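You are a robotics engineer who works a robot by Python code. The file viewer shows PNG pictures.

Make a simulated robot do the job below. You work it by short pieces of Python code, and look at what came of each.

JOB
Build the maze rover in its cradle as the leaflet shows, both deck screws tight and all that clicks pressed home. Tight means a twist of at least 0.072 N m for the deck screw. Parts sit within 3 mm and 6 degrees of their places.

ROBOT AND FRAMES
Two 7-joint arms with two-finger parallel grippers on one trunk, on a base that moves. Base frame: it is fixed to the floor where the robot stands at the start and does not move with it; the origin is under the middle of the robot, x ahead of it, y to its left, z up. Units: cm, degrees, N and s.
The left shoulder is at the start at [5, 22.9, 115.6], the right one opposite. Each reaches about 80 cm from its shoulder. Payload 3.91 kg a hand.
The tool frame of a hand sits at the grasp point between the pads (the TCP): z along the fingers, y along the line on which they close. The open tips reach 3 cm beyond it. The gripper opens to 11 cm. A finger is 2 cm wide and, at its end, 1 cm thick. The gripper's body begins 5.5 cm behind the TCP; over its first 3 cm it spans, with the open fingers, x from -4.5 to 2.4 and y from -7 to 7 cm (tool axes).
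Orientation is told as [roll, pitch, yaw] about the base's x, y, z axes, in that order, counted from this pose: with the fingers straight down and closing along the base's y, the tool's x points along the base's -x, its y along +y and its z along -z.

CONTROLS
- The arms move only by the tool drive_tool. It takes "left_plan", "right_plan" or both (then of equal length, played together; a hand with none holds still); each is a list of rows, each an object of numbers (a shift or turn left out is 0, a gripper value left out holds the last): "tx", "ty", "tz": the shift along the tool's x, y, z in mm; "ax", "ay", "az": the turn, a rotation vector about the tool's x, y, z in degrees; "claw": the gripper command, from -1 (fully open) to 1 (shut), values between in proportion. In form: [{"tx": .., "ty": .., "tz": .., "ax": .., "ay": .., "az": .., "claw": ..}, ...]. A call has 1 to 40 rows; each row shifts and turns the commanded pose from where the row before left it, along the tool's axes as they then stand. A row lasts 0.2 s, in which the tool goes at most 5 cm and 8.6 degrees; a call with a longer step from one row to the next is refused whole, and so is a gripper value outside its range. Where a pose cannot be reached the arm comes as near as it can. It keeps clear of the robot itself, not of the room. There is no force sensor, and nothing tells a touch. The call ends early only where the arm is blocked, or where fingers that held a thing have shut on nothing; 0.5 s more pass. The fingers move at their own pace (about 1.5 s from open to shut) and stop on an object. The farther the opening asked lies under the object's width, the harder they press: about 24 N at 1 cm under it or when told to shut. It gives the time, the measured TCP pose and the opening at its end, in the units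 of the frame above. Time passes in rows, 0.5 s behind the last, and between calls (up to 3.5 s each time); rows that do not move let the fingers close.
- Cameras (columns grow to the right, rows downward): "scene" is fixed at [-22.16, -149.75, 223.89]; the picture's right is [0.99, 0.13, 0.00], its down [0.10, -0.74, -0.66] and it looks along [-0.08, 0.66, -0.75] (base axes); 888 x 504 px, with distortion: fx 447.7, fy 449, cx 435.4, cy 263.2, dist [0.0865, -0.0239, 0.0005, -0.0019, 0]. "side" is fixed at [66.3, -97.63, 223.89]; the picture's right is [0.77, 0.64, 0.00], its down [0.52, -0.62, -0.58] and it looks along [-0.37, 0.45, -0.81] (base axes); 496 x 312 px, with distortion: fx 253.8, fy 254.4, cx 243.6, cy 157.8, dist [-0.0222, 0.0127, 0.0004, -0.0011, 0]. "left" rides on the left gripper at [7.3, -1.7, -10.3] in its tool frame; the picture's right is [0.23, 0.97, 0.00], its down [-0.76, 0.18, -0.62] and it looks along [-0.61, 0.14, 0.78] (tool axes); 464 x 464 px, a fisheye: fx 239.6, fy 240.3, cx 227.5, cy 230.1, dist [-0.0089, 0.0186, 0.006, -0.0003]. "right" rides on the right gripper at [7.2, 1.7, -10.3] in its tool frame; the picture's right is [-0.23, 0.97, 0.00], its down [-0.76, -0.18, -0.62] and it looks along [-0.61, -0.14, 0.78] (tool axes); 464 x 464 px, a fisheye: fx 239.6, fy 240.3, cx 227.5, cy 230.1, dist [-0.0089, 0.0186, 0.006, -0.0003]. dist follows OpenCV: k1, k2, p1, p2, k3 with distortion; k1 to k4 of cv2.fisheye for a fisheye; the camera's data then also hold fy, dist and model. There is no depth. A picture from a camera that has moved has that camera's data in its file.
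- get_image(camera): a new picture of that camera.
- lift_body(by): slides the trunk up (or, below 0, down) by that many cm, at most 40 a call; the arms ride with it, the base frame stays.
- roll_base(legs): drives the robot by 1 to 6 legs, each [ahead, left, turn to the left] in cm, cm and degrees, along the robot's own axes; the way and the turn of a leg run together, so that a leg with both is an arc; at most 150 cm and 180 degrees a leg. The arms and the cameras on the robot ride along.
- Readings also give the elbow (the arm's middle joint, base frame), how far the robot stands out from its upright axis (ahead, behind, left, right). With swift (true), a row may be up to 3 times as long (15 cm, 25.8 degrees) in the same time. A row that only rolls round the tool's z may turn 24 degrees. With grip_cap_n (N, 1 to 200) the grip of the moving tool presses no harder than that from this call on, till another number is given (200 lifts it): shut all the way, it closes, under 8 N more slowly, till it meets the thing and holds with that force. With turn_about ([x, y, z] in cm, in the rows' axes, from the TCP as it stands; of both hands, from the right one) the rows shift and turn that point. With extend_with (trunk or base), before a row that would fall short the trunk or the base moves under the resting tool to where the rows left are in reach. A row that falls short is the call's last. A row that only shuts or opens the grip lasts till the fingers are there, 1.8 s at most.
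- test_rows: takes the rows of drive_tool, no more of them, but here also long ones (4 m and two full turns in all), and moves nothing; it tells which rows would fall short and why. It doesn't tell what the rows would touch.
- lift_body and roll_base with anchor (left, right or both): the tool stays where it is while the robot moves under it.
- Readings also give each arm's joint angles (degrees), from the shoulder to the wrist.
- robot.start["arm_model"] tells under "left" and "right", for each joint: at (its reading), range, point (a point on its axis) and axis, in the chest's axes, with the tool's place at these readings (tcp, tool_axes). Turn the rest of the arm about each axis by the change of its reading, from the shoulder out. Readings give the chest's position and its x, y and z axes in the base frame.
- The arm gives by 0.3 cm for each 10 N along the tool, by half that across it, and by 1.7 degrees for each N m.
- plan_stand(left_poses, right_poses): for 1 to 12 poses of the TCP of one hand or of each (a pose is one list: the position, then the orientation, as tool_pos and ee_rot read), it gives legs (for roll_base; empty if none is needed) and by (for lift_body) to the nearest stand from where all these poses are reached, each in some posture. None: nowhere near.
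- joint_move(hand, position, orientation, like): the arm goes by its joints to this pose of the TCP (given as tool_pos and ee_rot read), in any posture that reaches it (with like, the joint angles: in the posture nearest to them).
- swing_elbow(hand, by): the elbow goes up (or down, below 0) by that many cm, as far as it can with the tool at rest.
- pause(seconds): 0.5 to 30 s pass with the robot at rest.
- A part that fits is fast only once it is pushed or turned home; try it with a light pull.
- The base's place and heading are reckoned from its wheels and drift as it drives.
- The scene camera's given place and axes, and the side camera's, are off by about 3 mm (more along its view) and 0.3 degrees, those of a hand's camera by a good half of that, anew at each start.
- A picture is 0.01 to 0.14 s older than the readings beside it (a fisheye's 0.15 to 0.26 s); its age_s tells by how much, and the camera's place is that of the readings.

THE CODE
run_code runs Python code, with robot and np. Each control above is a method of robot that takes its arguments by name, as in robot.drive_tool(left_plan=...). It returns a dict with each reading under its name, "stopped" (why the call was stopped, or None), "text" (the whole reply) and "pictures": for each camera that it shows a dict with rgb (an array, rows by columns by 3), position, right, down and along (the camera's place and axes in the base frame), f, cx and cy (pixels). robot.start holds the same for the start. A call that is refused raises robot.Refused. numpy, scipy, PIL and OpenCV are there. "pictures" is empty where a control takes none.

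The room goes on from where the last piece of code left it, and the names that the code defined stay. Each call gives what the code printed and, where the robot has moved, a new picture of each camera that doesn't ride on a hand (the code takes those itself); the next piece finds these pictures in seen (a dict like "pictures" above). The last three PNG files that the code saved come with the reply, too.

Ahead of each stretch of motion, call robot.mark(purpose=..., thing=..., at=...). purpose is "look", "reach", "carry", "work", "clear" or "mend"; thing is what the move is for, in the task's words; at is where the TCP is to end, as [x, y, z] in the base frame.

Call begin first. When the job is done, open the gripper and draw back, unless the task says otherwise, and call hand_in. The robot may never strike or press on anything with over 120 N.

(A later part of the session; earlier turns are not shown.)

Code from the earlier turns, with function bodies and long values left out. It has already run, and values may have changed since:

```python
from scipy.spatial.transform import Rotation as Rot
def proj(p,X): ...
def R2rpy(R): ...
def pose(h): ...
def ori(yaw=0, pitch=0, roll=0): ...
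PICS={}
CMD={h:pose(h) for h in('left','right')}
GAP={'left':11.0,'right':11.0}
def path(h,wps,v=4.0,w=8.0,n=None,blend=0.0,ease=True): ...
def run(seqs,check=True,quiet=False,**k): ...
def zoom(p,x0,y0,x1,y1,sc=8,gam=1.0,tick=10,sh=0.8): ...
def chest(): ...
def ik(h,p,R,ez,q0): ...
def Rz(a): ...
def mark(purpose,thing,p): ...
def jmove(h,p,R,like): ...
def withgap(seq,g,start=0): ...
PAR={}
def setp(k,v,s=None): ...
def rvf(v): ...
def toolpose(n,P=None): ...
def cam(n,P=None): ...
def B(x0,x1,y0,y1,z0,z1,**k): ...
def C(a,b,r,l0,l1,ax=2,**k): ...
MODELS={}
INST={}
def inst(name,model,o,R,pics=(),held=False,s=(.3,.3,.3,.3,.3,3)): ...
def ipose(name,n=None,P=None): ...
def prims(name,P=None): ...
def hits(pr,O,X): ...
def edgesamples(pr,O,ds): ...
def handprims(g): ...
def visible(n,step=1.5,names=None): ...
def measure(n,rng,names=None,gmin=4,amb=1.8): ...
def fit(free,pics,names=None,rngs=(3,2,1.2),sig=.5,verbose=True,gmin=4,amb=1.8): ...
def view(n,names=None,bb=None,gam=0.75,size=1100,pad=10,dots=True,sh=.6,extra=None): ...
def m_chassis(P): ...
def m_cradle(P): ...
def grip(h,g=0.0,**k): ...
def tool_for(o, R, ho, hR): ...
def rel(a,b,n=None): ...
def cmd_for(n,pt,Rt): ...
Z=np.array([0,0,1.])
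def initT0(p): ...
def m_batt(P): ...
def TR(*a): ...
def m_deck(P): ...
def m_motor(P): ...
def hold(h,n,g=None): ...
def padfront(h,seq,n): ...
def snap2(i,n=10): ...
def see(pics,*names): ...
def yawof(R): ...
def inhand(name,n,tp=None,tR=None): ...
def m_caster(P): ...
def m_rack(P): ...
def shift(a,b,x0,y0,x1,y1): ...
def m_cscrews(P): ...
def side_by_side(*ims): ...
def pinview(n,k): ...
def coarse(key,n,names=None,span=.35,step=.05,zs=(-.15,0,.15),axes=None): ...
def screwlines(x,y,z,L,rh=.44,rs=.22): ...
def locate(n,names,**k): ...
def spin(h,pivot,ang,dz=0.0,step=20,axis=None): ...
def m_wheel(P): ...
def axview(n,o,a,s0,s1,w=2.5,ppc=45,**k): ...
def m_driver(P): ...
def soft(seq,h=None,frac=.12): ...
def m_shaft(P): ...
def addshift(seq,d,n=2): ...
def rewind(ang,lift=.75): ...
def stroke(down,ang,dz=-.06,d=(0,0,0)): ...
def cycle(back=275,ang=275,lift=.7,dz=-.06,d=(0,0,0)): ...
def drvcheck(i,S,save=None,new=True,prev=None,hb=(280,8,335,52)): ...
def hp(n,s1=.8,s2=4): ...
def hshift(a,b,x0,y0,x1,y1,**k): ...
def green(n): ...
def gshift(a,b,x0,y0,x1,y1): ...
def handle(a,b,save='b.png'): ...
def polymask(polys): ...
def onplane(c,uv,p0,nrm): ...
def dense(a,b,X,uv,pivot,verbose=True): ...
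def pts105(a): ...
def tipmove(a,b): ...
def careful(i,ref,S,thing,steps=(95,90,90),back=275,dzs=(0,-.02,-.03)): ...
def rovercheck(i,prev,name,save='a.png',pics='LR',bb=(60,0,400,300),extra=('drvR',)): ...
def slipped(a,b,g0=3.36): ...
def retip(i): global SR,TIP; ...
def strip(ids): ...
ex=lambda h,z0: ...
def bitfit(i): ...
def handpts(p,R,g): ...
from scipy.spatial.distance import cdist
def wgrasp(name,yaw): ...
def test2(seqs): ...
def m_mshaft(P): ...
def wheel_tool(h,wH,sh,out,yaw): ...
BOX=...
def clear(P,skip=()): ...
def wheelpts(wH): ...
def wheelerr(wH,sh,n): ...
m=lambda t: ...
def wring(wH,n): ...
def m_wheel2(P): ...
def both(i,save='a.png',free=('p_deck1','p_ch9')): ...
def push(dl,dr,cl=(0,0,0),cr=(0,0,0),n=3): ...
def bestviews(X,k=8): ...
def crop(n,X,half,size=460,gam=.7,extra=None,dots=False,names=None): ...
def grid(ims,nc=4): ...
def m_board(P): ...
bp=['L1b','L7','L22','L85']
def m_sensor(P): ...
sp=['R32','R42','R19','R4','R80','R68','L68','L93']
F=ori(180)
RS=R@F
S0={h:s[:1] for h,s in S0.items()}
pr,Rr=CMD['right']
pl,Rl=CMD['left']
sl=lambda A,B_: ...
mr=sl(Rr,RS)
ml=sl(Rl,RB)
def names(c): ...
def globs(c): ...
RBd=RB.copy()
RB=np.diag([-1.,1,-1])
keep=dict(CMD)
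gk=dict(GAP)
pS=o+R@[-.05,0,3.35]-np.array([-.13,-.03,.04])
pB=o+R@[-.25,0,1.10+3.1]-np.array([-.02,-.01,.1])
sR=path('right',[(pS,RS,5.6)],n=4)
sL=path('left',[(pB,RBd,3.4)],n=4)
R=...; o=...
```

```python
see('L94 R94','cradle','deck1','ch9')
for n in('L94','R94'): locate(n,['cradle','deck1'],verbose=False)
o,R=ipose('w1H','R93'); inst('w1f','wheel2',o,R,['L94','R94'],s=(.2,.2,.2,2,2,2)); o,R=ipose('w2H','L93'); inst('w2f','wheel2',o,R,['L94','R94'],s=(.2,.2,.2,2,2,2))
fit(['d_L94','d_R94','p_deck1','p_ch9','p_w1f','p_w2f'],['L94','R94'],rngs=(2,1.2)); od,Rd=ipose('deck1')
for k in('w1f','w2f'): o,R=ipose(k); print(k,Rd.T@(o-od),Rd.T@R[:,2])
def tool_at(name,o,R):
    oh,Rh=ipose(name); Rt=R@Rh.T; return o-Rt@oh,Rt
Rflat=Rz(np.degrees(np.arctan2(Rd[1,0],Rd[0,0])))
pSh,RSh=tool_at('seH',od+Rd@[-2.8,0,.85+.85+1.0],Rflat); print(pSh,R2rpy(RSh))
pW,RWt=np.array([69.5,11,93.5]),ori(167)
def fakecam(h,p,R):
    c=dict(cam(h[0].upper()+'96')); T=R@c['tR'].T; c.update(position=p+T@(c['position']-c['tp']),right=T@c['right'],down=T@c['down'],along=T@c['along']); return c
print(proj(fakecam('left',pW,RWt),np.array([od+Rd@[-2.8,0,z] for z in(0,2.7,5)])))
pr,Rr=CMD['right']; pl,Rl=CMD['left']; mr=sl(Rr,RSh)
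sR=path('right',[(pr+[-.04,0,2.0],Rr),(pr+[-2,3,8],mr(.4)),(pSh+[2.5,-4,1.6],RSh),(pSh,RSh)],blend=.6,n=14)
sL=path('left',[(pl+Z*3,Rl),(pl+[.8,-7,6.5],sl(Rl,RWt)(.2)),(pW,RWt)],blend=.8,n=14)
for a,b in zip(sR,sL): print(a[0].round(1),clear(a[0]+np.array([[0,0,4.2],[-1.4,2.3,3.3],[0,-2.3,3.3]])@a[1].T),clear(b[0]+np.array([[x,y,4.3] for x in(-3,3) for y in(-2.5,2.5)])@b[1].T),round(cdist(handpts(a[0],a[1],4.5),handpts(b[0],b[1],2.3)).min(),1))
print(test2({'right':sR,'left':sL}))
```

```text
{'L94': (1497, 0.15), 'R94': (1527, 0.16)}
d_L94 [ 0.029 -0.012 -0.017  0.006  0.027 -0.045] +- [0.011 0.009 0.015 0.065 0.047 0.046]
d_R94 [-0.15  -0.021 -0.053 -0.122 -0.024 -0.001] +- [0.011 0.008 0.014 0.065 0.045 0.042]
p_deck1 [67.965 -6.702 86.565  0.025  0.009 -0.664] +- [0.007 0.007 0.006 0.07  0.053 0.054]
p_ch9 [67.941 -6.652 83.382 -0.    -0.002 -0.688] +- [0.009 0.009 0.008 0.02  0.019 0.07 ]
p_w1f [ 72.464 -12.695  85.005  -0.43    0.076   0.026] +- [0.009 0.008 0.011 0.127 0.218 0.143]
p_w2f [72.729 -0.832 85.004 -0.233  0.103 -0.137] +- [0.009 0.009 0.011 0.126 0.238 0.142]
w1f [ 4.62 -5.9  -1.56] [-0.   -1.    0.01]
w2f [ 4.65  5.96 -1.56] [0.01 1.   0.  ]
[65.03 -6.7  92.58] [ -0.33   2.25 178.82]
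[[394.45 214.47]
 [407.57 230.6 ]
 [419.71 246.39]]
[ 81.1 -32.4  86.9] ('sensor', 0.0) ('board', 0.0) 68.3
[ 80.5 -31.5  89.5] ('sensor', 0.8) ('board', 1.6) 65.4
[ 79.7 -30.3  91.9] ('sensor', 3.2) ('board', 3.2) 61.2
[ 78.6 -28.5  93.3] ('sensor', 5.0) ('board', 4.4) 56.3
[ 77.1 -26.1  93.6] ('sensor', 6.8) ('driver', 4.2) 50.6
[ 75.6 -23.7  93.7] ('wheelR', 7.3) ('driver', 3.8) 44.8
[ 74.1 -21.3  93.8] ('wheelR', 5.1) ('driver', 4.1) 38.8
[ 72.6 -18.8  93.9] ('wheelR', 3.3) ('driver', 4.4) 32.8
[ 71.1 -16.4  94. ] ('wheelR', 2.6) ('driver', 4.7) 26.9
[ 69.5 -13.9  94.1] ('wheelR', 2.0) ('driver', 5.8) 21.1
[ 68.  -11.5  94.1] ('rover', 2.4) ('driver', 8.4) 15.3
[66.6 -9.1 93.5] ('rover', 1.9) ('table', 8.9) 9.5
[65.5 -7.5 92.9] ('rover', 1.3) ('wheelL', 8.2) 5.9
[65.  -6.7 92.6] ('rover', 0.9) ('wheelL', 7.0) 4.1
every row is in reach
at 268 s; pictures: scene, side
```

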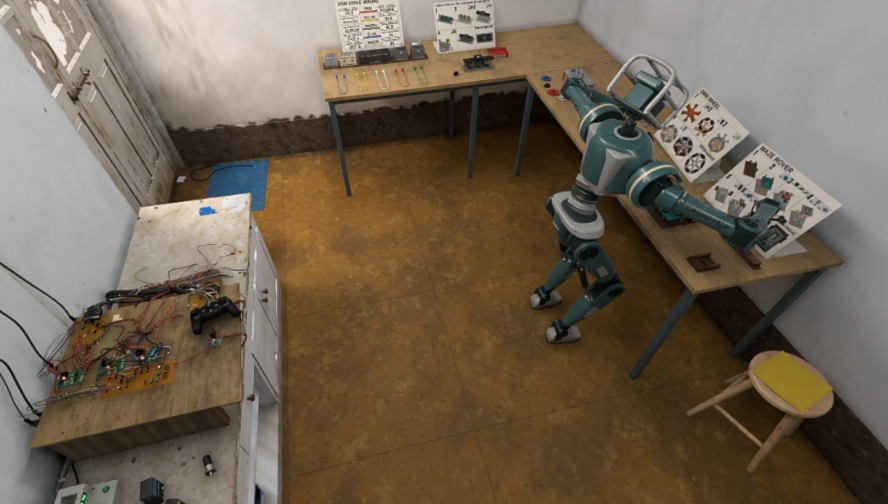

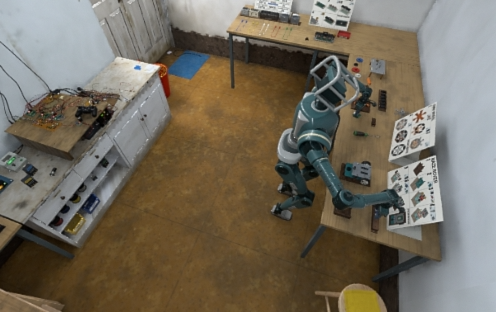

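```python
keep=dict(CMD); pre=[(pr+[-.01,0,.5],Rr,None),(pr+[-.03,0,1.8],Rr,None)]; CMD['right']=pre[-1][:2]
sR=pre+soft(path('right',[(pr+[-.1,0,3.5],Rr),(pr+[-2,3,8],mr(.4)),(pSh+[2.5,-4,1.6],RSh),(pSh+[.08,.05,0],RSh)],blend=.6,n=13)); CMD.update(keep)
sL=soft(path('left',[(pl+Z*3,Rl),(pl+[.8,-7,6.5],sl(Rl,RWt)(.2)),(pW,RWt)],blend=.8,n=15))
mark('carry','sensor',pSh); run({'right':sR+[sR[-1]],'left':sL+[sL[-1]]})
snap2(97,14); see('L97 R97','cradle','deck1','ch9','w1f','w2f','seH'); see('L97','bdH'); INST['seH']['via']['L97']='R97'
for n in('L97','R97'): locate(n,['cradle','deck1'],verbose=False)
fit(['d_L97','d_R97','p_deck1'],['L97','R97'],names=['cradle','deck1','w2f'],rngs=(2,1.2))
o,R=ipose('seH','R97')
grid([crop('R97',o,4,size=900,dots=True),crop('L97',o,4,size=900,dots=True),],2).save('a.png'); grid([crop('R97',o,3,size=900,gam=.5),crop('L97',o,3,size=900,gam=.5),],2).save('b.png')
```

```text
t=271.8 right at [64.97 -6.5  92.61] rpy [ -0.1   2.3 178.8] err [-0.15  0.14  0.03] rot [-0.23 -0.04 -0.03] gap 4.48 q [83.1, 28.9, -90.7, 119.4, -99.5, 89.4, 91.2] elbow [ 61.99 -36.44 112.32] chest z 115.57
t=271.8 left at [69.41 10.89 93.31] rpy [  0.    0.  167.2] err [-0.09 -0.11 -0.19] rot [-0.  -0.   0.2] gap 2.3 q [75.5, 36.6, -79.4, 114.0, -99.9, 96.4, 63.5] elbow [ 60.58  39.58 109.47] chest z 115.57
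{'L97': (949, 0.13), 'R97': (922, 0.12)}
d_L97 [ 0.04  -0.017  0.026  0.066  0.026 -0.44 ] +- [0.015 0.011 0.021 0.052 0.06  0.038]
d_R97 [-0.027  0.068 -0.029  0.01   0.13  -0.   ] +- [0.012 0.014 0.011 0.081 0.065 0.053]
p_deck1 [67.978 -6.711 86.571 -0.02   0.046 -0.657] +- [0.006 0.006 0.01  0.081 0.097 0.059]
at 272 s; pictures: scene, side, a.png, b.png
```

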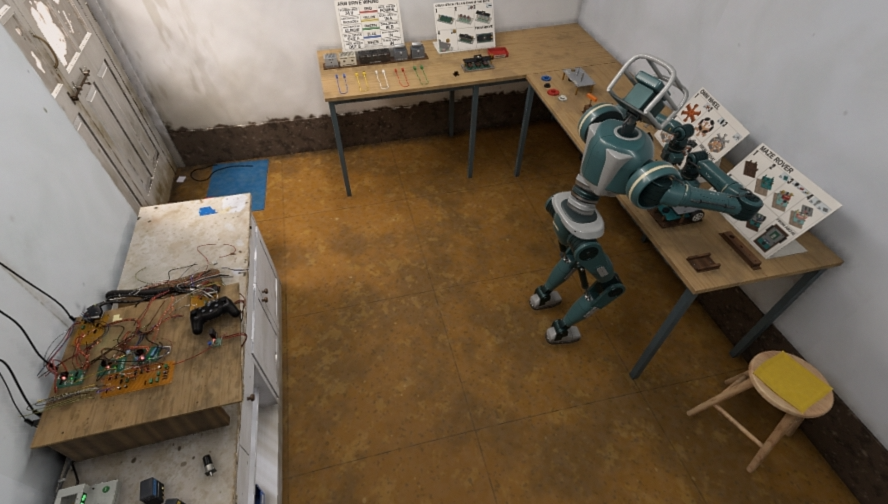

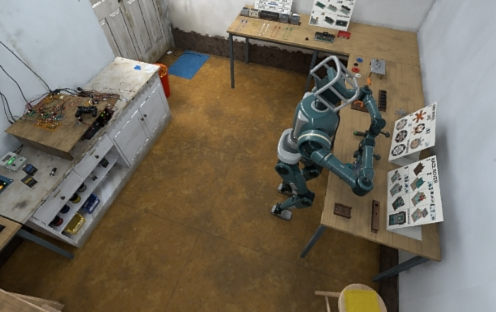

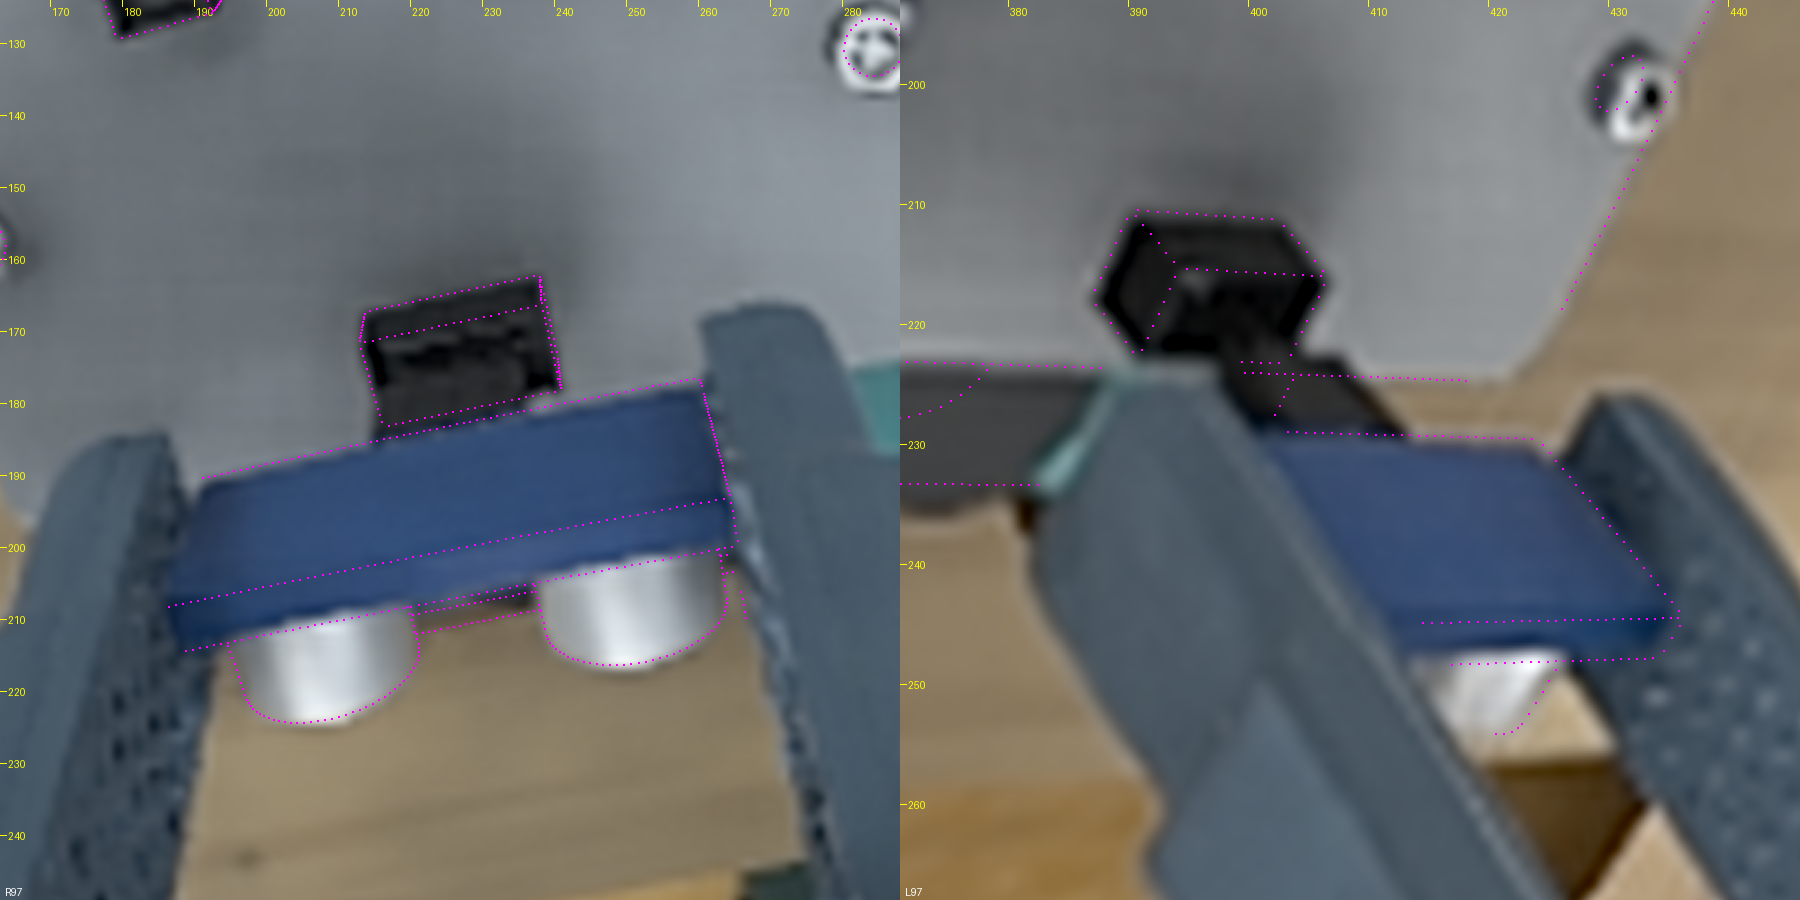

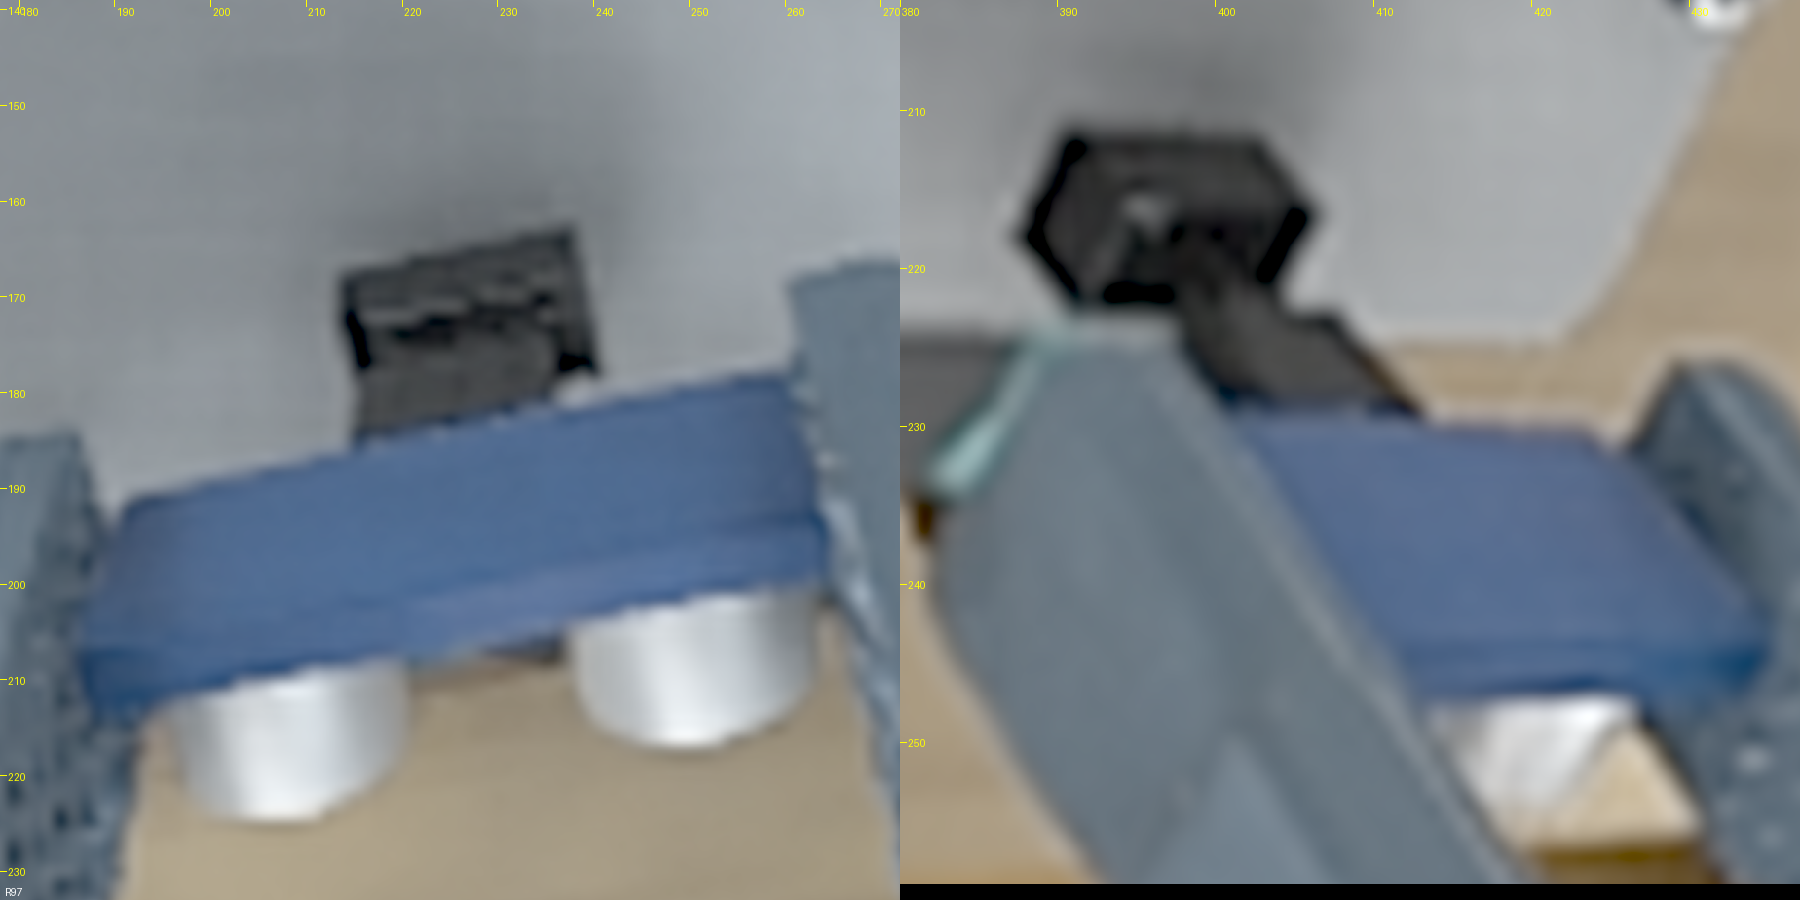

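```python
def m_sensor2(P):
    pt,pw,pl=P['plug']; return m_sensor(P)+[B(-pt,pt,-pw,pw,-pl,0)]
MODELS['sensor2']=m_sensor2; setp('plug',[.23,.68,1.2],(.02,.05,.15)); INST['seH']['model']='sensor2'
setp('p_seH',PAR['p_seH'],(.05,.05,.04,.5,1.5,.5))
fit(['p_seH','plug','d_L97','d_R97','p_deck1'],['L97','R97'],names=['cradle','deck1','w2f','seH'],rngs=(2,1.2))
def relz(name,n,x):
    od,Rd=ipose('deck1'); o,R=ipose(name,n); q=Rd.T@(o-od)-[x,0,0]; print(n,name,'rel',q,'rot',np.degrees(Rot.from_matrix(Rd.T@R).as_rotvec()),'true-cmd',toolpose(n)[0]-PICS[n]['cmd'][0]); return q,Rd.T@R
q,Rq=relz('seH','R97',-2.8); print('plug end',q-Rq[:,2]*PAR['plug'][2])
o,R=ipose('seH','R97'); grid([crop('R97',o,3,size=900,gam=.5,dots=True),crop('L97',o,3,size=900,gam=.5,dots=True),],2).save('b.png')
```

```text
{'L97': (1030, 0.14), 'R97': (1163, 0.14)}
p_seH [-0.039 -0.035  3.333  0.007 -1.831  0.133] +- [0.011 0.006 0.019 0.248 0.222 0.188]
plug [0.228 0.695 1.287] +- [0.01  0.011 0.052]
d_L97 [ 0.04  -0.015  0.03   0.066  0.022 -0.439] +- [0.015 0.011 0.02  0.052 0.06  0.038]
d_R97 [-0.027  0.068 -0.028  0.007  0.131 -0.   ] +- [0.011 0.013 0.011 0.08  0.064 0.052]
p_deck1 [67.978 -6.712 86.571 -0.021  0.036 -0.652] +- [0.006 0.006 0.01  0.08  0.097 0.059]
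R97 seH rel [0.02 0.07 2.77] rot [-0.21  1.87 -0.2 ] true-cmd [0.   0.02 0.09]
plug end [-0.02  0.06  1.48]
at 272 s; pictures: b.png
```

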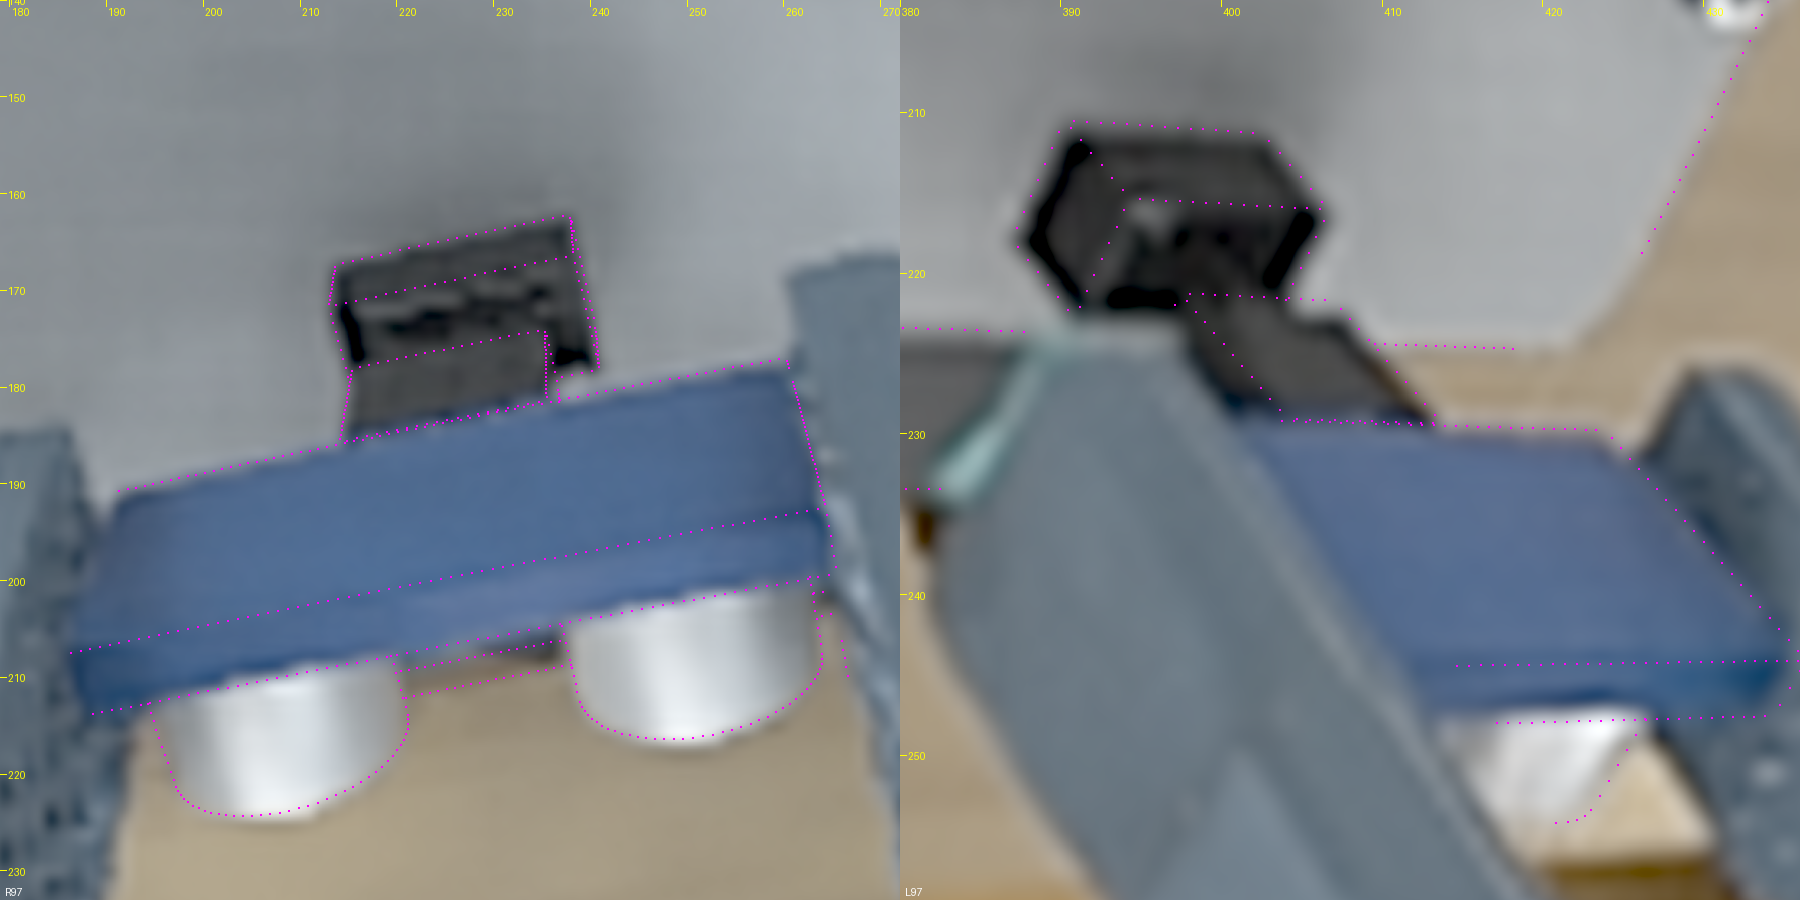

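```python
PAR['plug'][2]=1.05
def place(h,name,n,x,z,rot=True):
    od,Rd=ipose('deck1'); Rf=Rz(np.degrees(np.arctan2(Rd[1,0],Rd[0,0]))); pt,Rt=tool_at(name,od+Rd@[x,0,z],Rf if rot else ipose(name,n)[1])
    tp,tR=toolpose(n); pc,Rc=CMD[h]; return pc+pt-tp,Rt@tR.T@Rc
p,R=place('right','seH','R97',-2.8,2.05); print(p-CMD['right'][0],R2rpy(R))
s=path('right',[(p,R)],n=3); mark('carry','sensor',p); run({'right':soft(s)+[s[-1]]})
def senscheck(i):
    l,r=f'L{i}',f'R{i}'; snap2(i,12); see(l+' '+r,'cradle','deck1','ch9','w1f','w2f','seH'); see(l,'bdH'); INST['seH']['via'][l]=r
    for n in(l,r): locate(n,['cradle','deck1'],verbose=False)
    fit(['p_seH','d_'+l,'d_'+r,'p_deck1'],[l,r],names=['cradle','deck1','w2f','seH'],rngs=(2,1.2),verbose=False); print('deck',PAR['p_deck1'],'in hand',PAR['p_seH'])
    q,Rq=relz('seH',r,-2.8); print('plug end',q-Rq[:,2]*PAR['plug'][2])
    o,R=ipose('seH',r); grid([crop(r,o,3,size=800,gam=.5,dots=True),crop(l,o,3,size=800,gam=.5,dots=True),],2).save('b.png')
setp('p_seH',PAR['p_seH'],(.05,.05,.04,.5,1.5,.5)); senscheck(98)
```

```text
[-0.13 -0.08 -0.72] [ -0.56   4.16 179.01]
t=272.9 right at [64.92 -6.66 91.91] rpy [ -0.3   4.1 179. ] err [-0.06  0.07  0.05] rot [-0.25  0.07 -0.03] gap 4.48 q [82.5, 29.4, -91.7, 120.9, -102.5, 88.5, 92.2] elbow [ 62.05 -36.75 111.83] chest z 115.57
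deck [67.97 -6.71 86.57 -0.1   0.03 -0.64] in hand [-0.04 -0.04  3.34 -0.03 -1.56  0.08]
R98 seH rel [-0.05  0.04  2.07] rot [ 0.12 -0.32  0.21] true-cmd [-0.06  0.06  0.11]
plug end [-0.04  0.04  1.02]
at 273 s; pictures: scene, side, b.png
```

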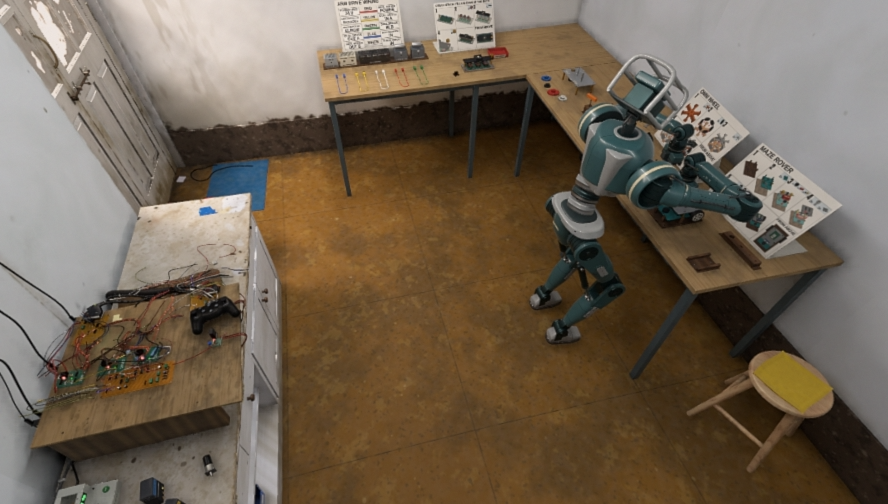

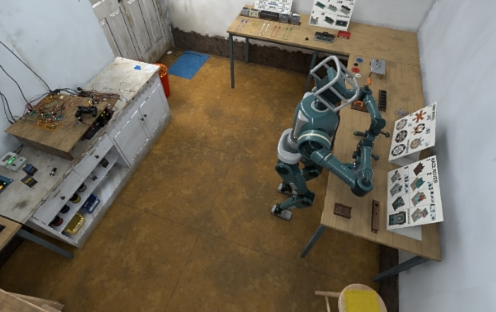

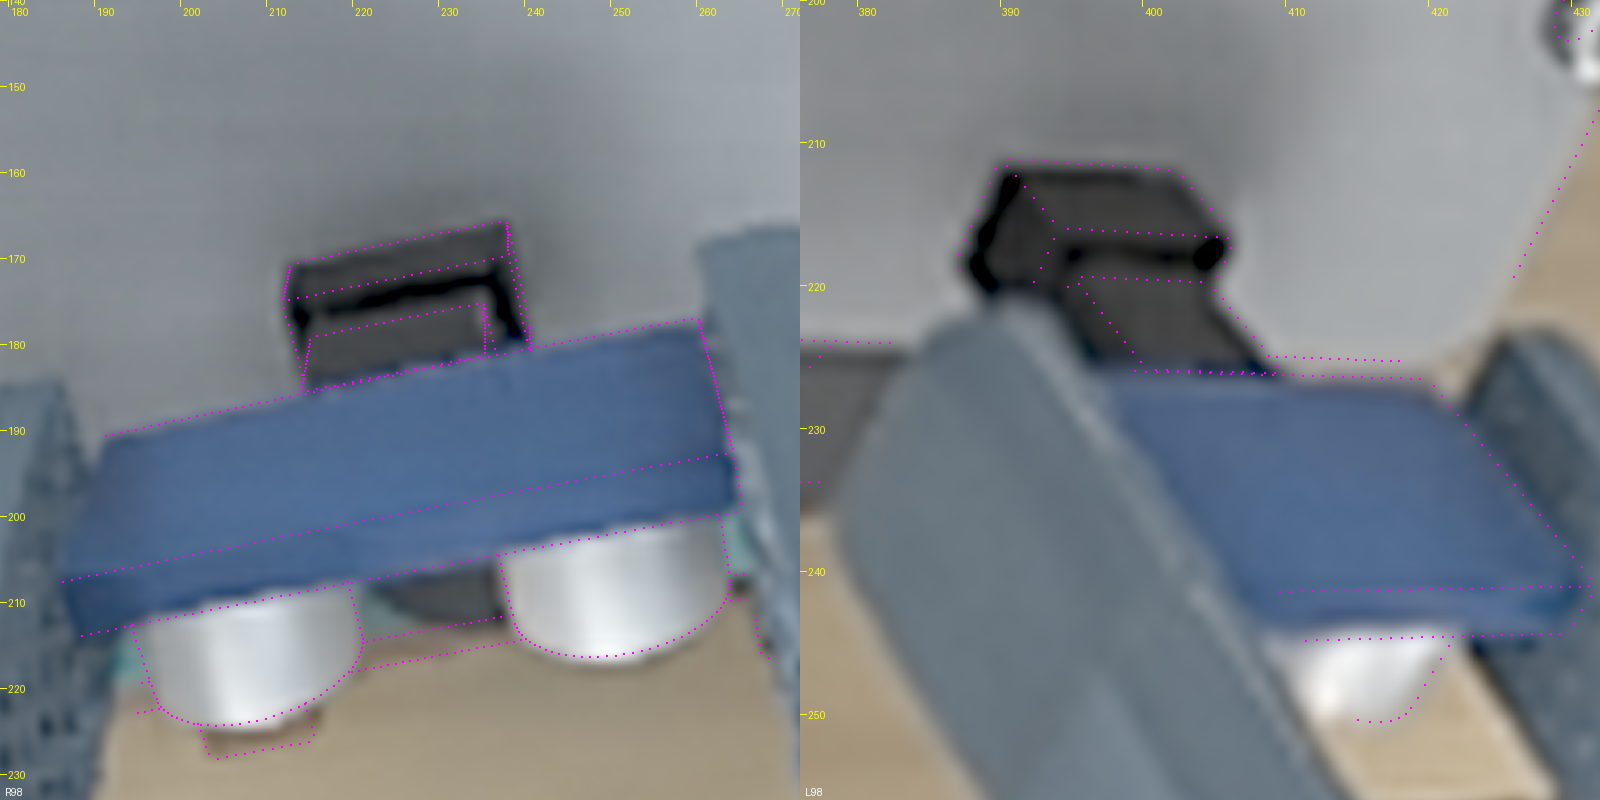

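```python
def down(h,d,c=(0,0,0),n=3):
    p,R=CMD[h]; c=np.array(c,float); return [(p+c-Z*d*f,R) for f in ([.1] if np.any(c) else [])+list(np.linspace(0,1,n+1)[1:])+[1]]
s=down('right',.6,(.04,-.04,0),n=2); mark('work','sensor',s[-1][0]); run({'right':s}); senscheck(99)
```

```text
t=273.9 right at [64.95 -6.64 91.28] rpy [ -0.5   3.8 179. ] err [-0.07  0.13  0.02] rot [-0.05  0.36 -0.01] gap 4.48 q [81.8, 29.5, -92.1, 120.5, -103.1, 88.0, 91.7] elbow [ 61.94 -36.91 111.53] chest z 115.57
deck [67.97 -6.72 86.57 -0.05  0.05 -0.6 ] in hand [-0.03 -0.03  3.33 -0.11 -1.71  0.21]
R99 seH rel [ 0.   -0.05  1.57] rot [ 0.18  0.07 -0.04] true-cmd [-0.04  0.    0.21]
plug end [ 0.   -0.04  0.52]
at 274 s; pictures: scene, side, b.png
```

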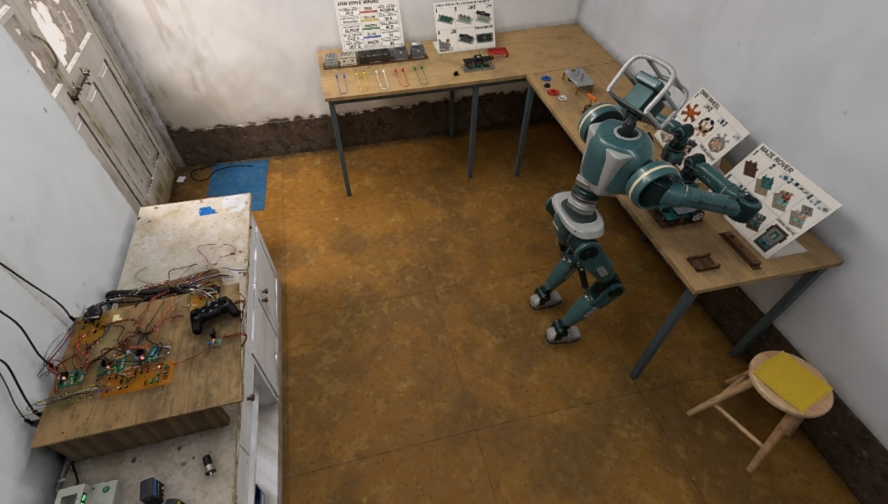

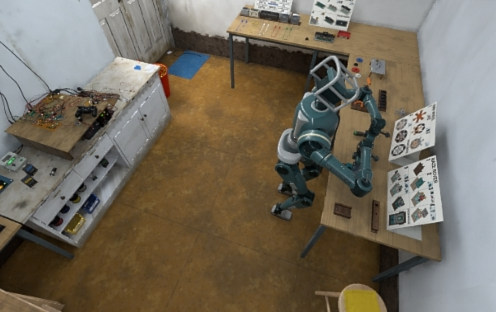

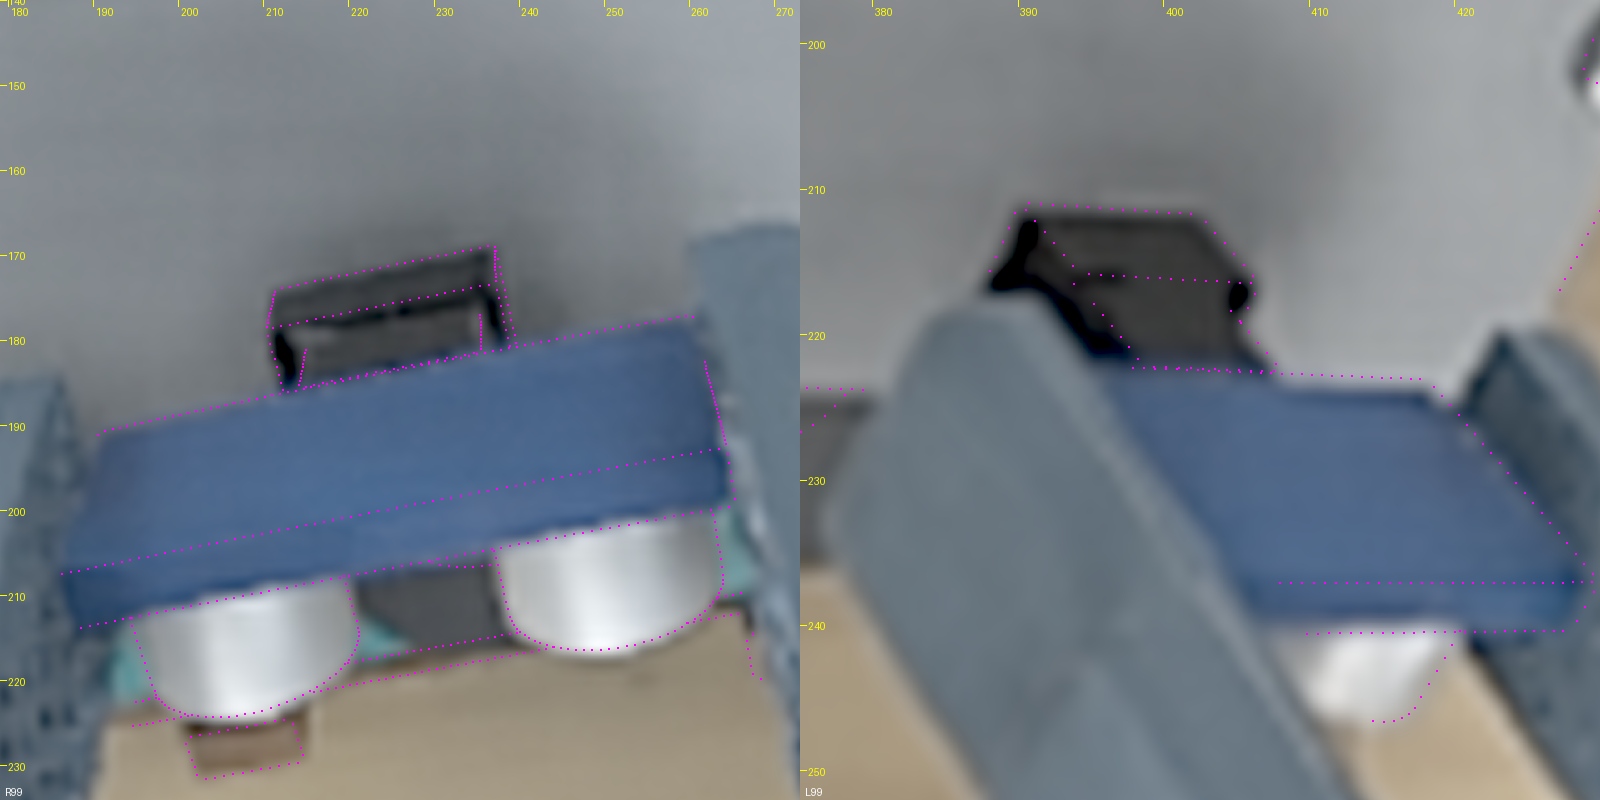

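```python
s=down('right',1.15,n=4); mark('work','sensor',s[-1][0]); run({'right':s}); senscheck(100)
```

```text
t=274.9 right at [64.98 -6.64 91.01] rpy [ -0.2   4.  178.9] err [-0.04  0.13  0.9 ] rot [-0.35  0.17 -0.14] gap 4.48 q [81.4, 29.3, -92.4, 120.2, -103.7, 87.9, 91.8] elbow [ 62.18 -36.75 111.26] chest z 115.59
deck [67.98 -6.72 86.57 -0.12 -0.14 -0.55] in hand [-0.03 -0.03  3.31 -0.1  -1.96  0.05]
R100 seH rel [-0.03 -0.01  1.23] rot [-0.1   0.34  0.06] true-cmd [-0.08  0.05  0.99]
plug end [-0.03 -0.01  0.18]
at 275 s; pictures: scene, side, b.png
```

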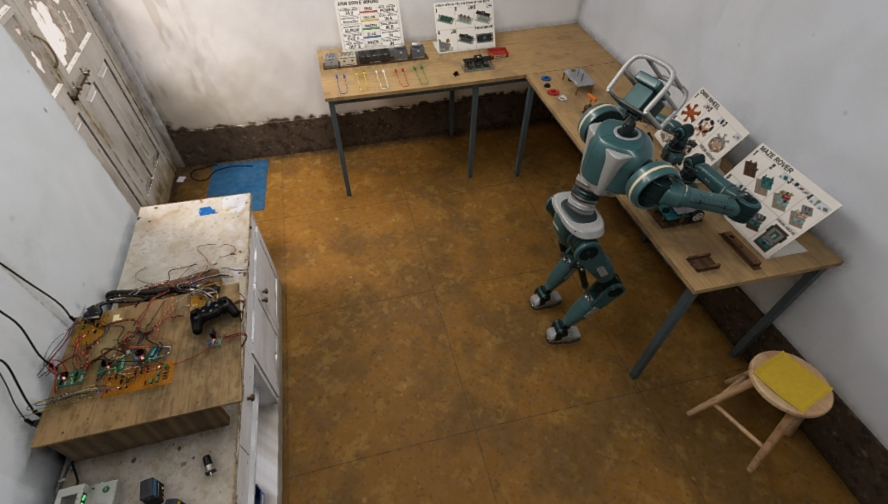

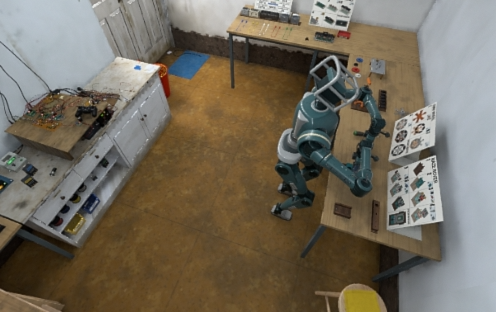

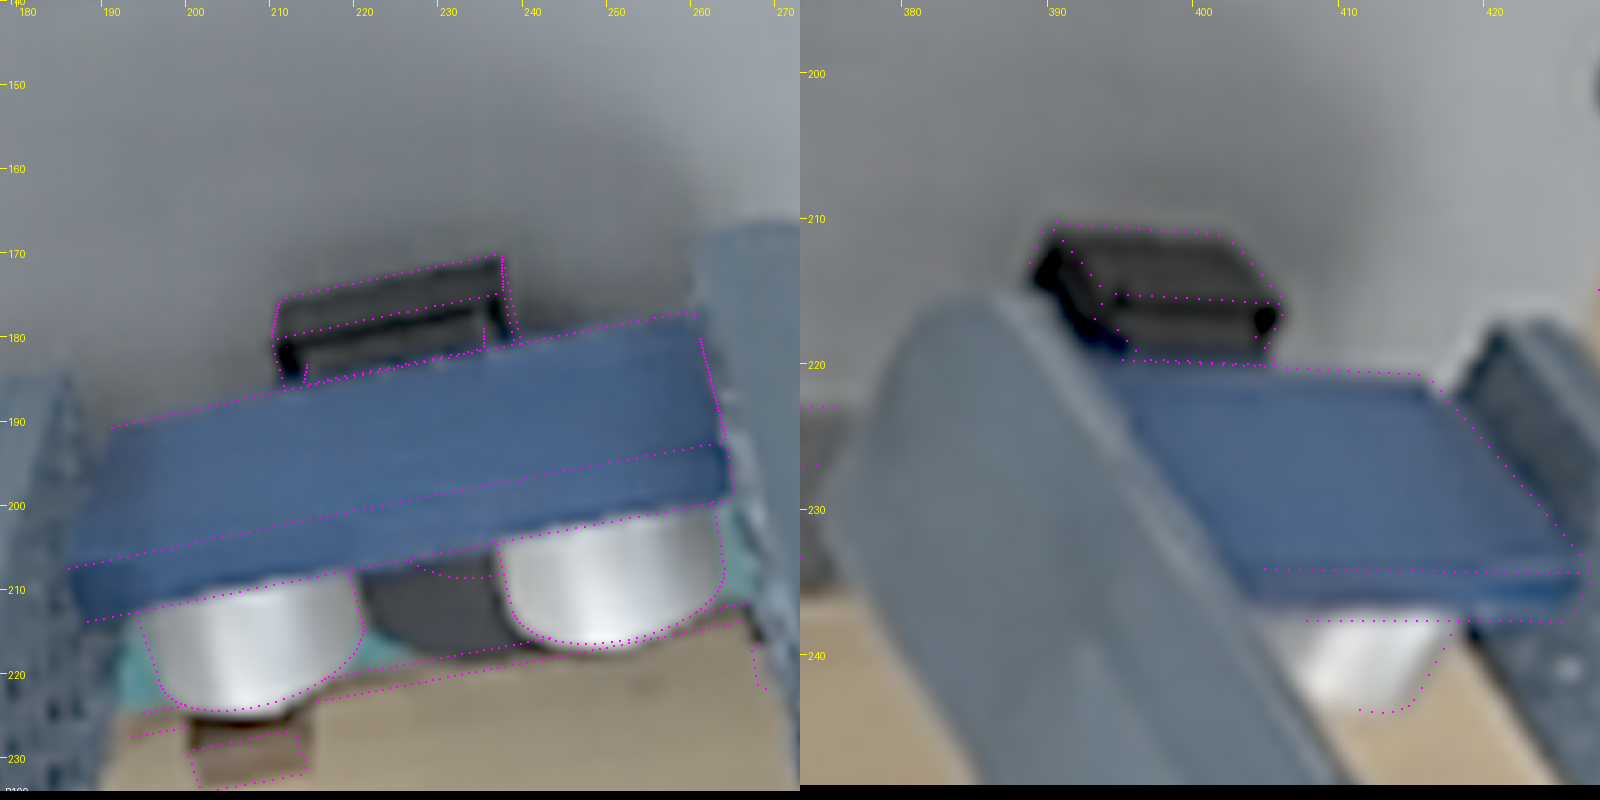

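```python
s=down('right',-1.16,n=3); mark('work','sensor',s[-1][0]); run({'right':s}); setp('p_deck1',PAR['p_deck1'],(.2,.2,.3,2,2,1)); senscheck(101)
print(shift('L100','L101',380,120,430,200),shift('R100','R101',170,60,280,140))
```

```text
t=276.1 right at [65.09 -6.69 91.26] rpy [ -0.6   3.5 179. ] err [ 0.07  0.08 -0.01] rot [ 0.06  0.66 -0.01] gap 4.48 q [81.5, 29.7, -92.0, 120.3, -103.0, 87.9, 91.3] elbow [ 62.13 -37.   111.55] chest z 115.54
deck [68.01 -6.77 86.63 -0.11  0.29 -0.27] in hand [-0.04 -0.03  3.32 -0.12 -1.88  0.19]
R101 seH rel [-0.03 -0.01  1.22] rot [-0.07  0.25 -0.06] true-cmd [-0.01 -0.02 -0.09]
plug end [-0.03 -0.01  0.17]
([0.6, 0.96], 0.995) ([0.04, 0.07], 0.998)
at 276 s; pictures: scene, side, b.png
```

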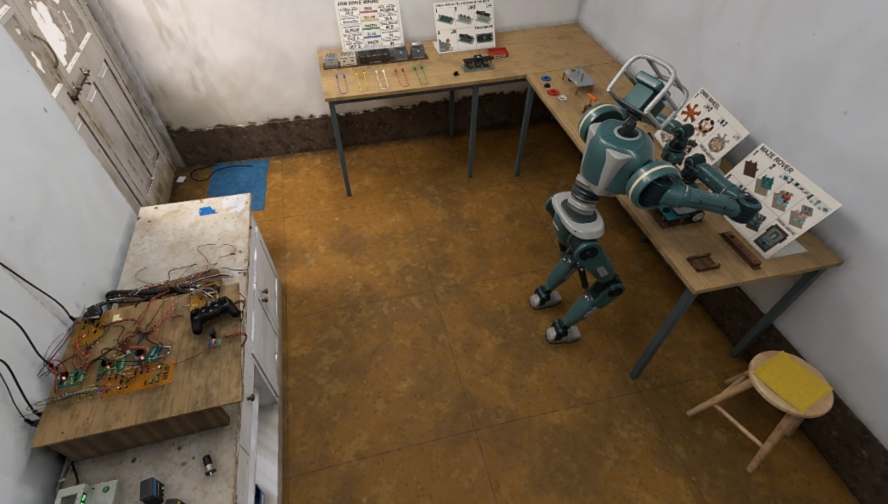

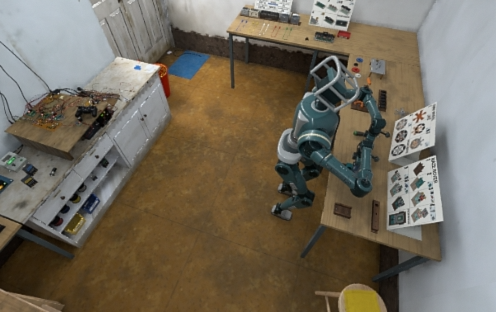

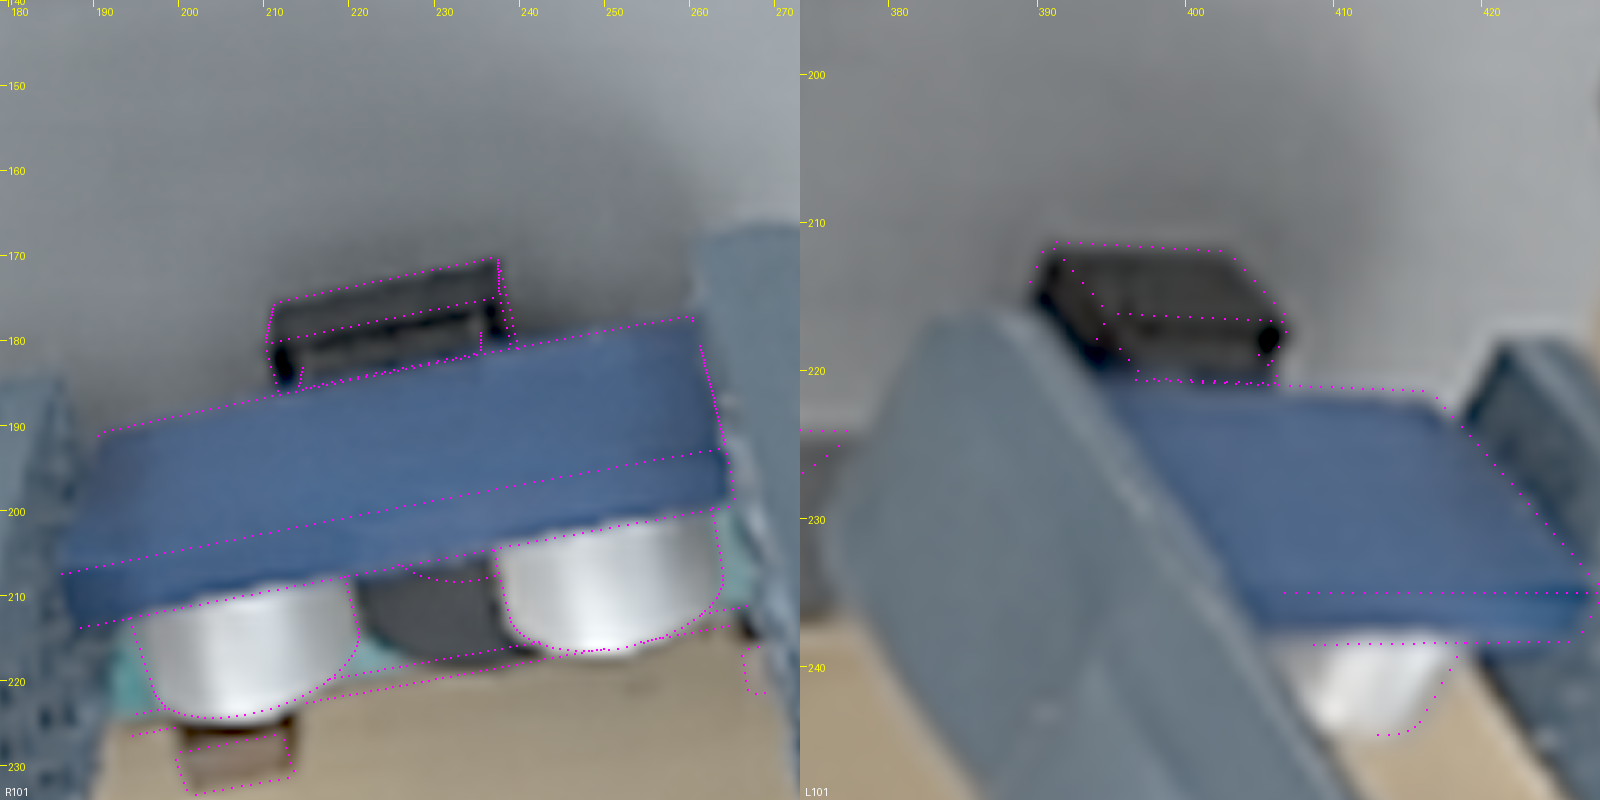

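```python
p,R=CMD['right']; p=p-Z*.26; mark('clear','sensor',p); run({'right':[(p,R,None),(p,R,6.0)]})
snap2(102,8)
BOX.pop('sensor'); BOX['sensor']=((63.7,-9,87),(65.5,-4.3,90.1))
od,Rd=np.array([67.98,-6.74,86.57]),Rz(-.9)
pBh,RBh=tool_at('bdH',od+Rd@[3.38,0,.67+.8],Rd); print(pBh,R2rpy(RBh))
pO,RO=np.array([70.5,-24.5,94.5]),ori(-167)
sR=soft(path('right',[(p+Z*3.6,R),(pO,RO)],blend=.4,n=8))
pl,Rl=CMD['left']; sL=hold('left',3)+soft(path('left',[(pBh+[0,3,1.2],RBh),(pBh,RBh)],blend=.5,n=7))
for k in range(len(sL)):
    a=sR[min(k,len(sR)-1)]; b=sL[k]; print(a[0].round(1),clear(handpts(a[0],a[1],6)),clear(b[0]+np.array([[x,y,4.3] for x in(-2.4,3) for y in(-2.5,0,2.5)])@b[1].T),round(cdist(handpts(a[0],a[1],6),handpts(b[0],b[1],2.3)).min(),1))
print(test2({'right':sR,'left':sL}))
```

```text
t=276.8 right at [65.1  -6.66 91.21] rpy [ -0.4   3.9 178.9] err [0.08 0.11 0.2 ] rot [-0.15  0.27 -0.12] gap 6.0 q [81.5, 29.5, -92.2, 120.4, -103.7, 88.0, 91.7] elbow [ 62.04 -36.98 111.4 ] chest z 115.55
[71.02 -6.81 92.28] [  0.11   0.28 179.29]
[65.  -6.8 92.7] ('sensor', 0.6) ('wheelL', 7.0) 4.2
[65.5 -8.2 94.6] ('sensor', 1.5) ('wheelL', 7.0) 5.5
[ 66.5 -11.4  94.6] ('sensor', 1.4) ('wheelL', 7.0) 8.3
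[ 67.5 -14.6  94.6] ('sensor', 2.0) ('wheelL', 5.5) 9.7
[ 68.5 -17.9  94.5] ('wheelR', 3.7) ('wheelL', 2.5) 9.7
[ 69.5 -21.1  94.5] ('wheelR', 4.1) ('wheelL', 1.3) 9.6
[ 70.2 -23.4  94.5] ('wheelR', 5.5) ('wheelL', 1.3) 8.7
[ 70.5 -24.4  94.5] ('wheelR', 6.3) ('wheelL', 1.1) 6.5
[ 70.5 -24.5  94.5] ('wheelR', 6.4) ('rover', 0.9) 4.6
[ 70.5 -24.5  94.5] ('wheelR', 6.4) ('rover', 0.6) 3.6
[ 70.5 -24.5  94.5] ('wheelR', 6.4) ('rover', 0.5) 3.4
every row is in reach
at 277 s; pictures: scene, side
```

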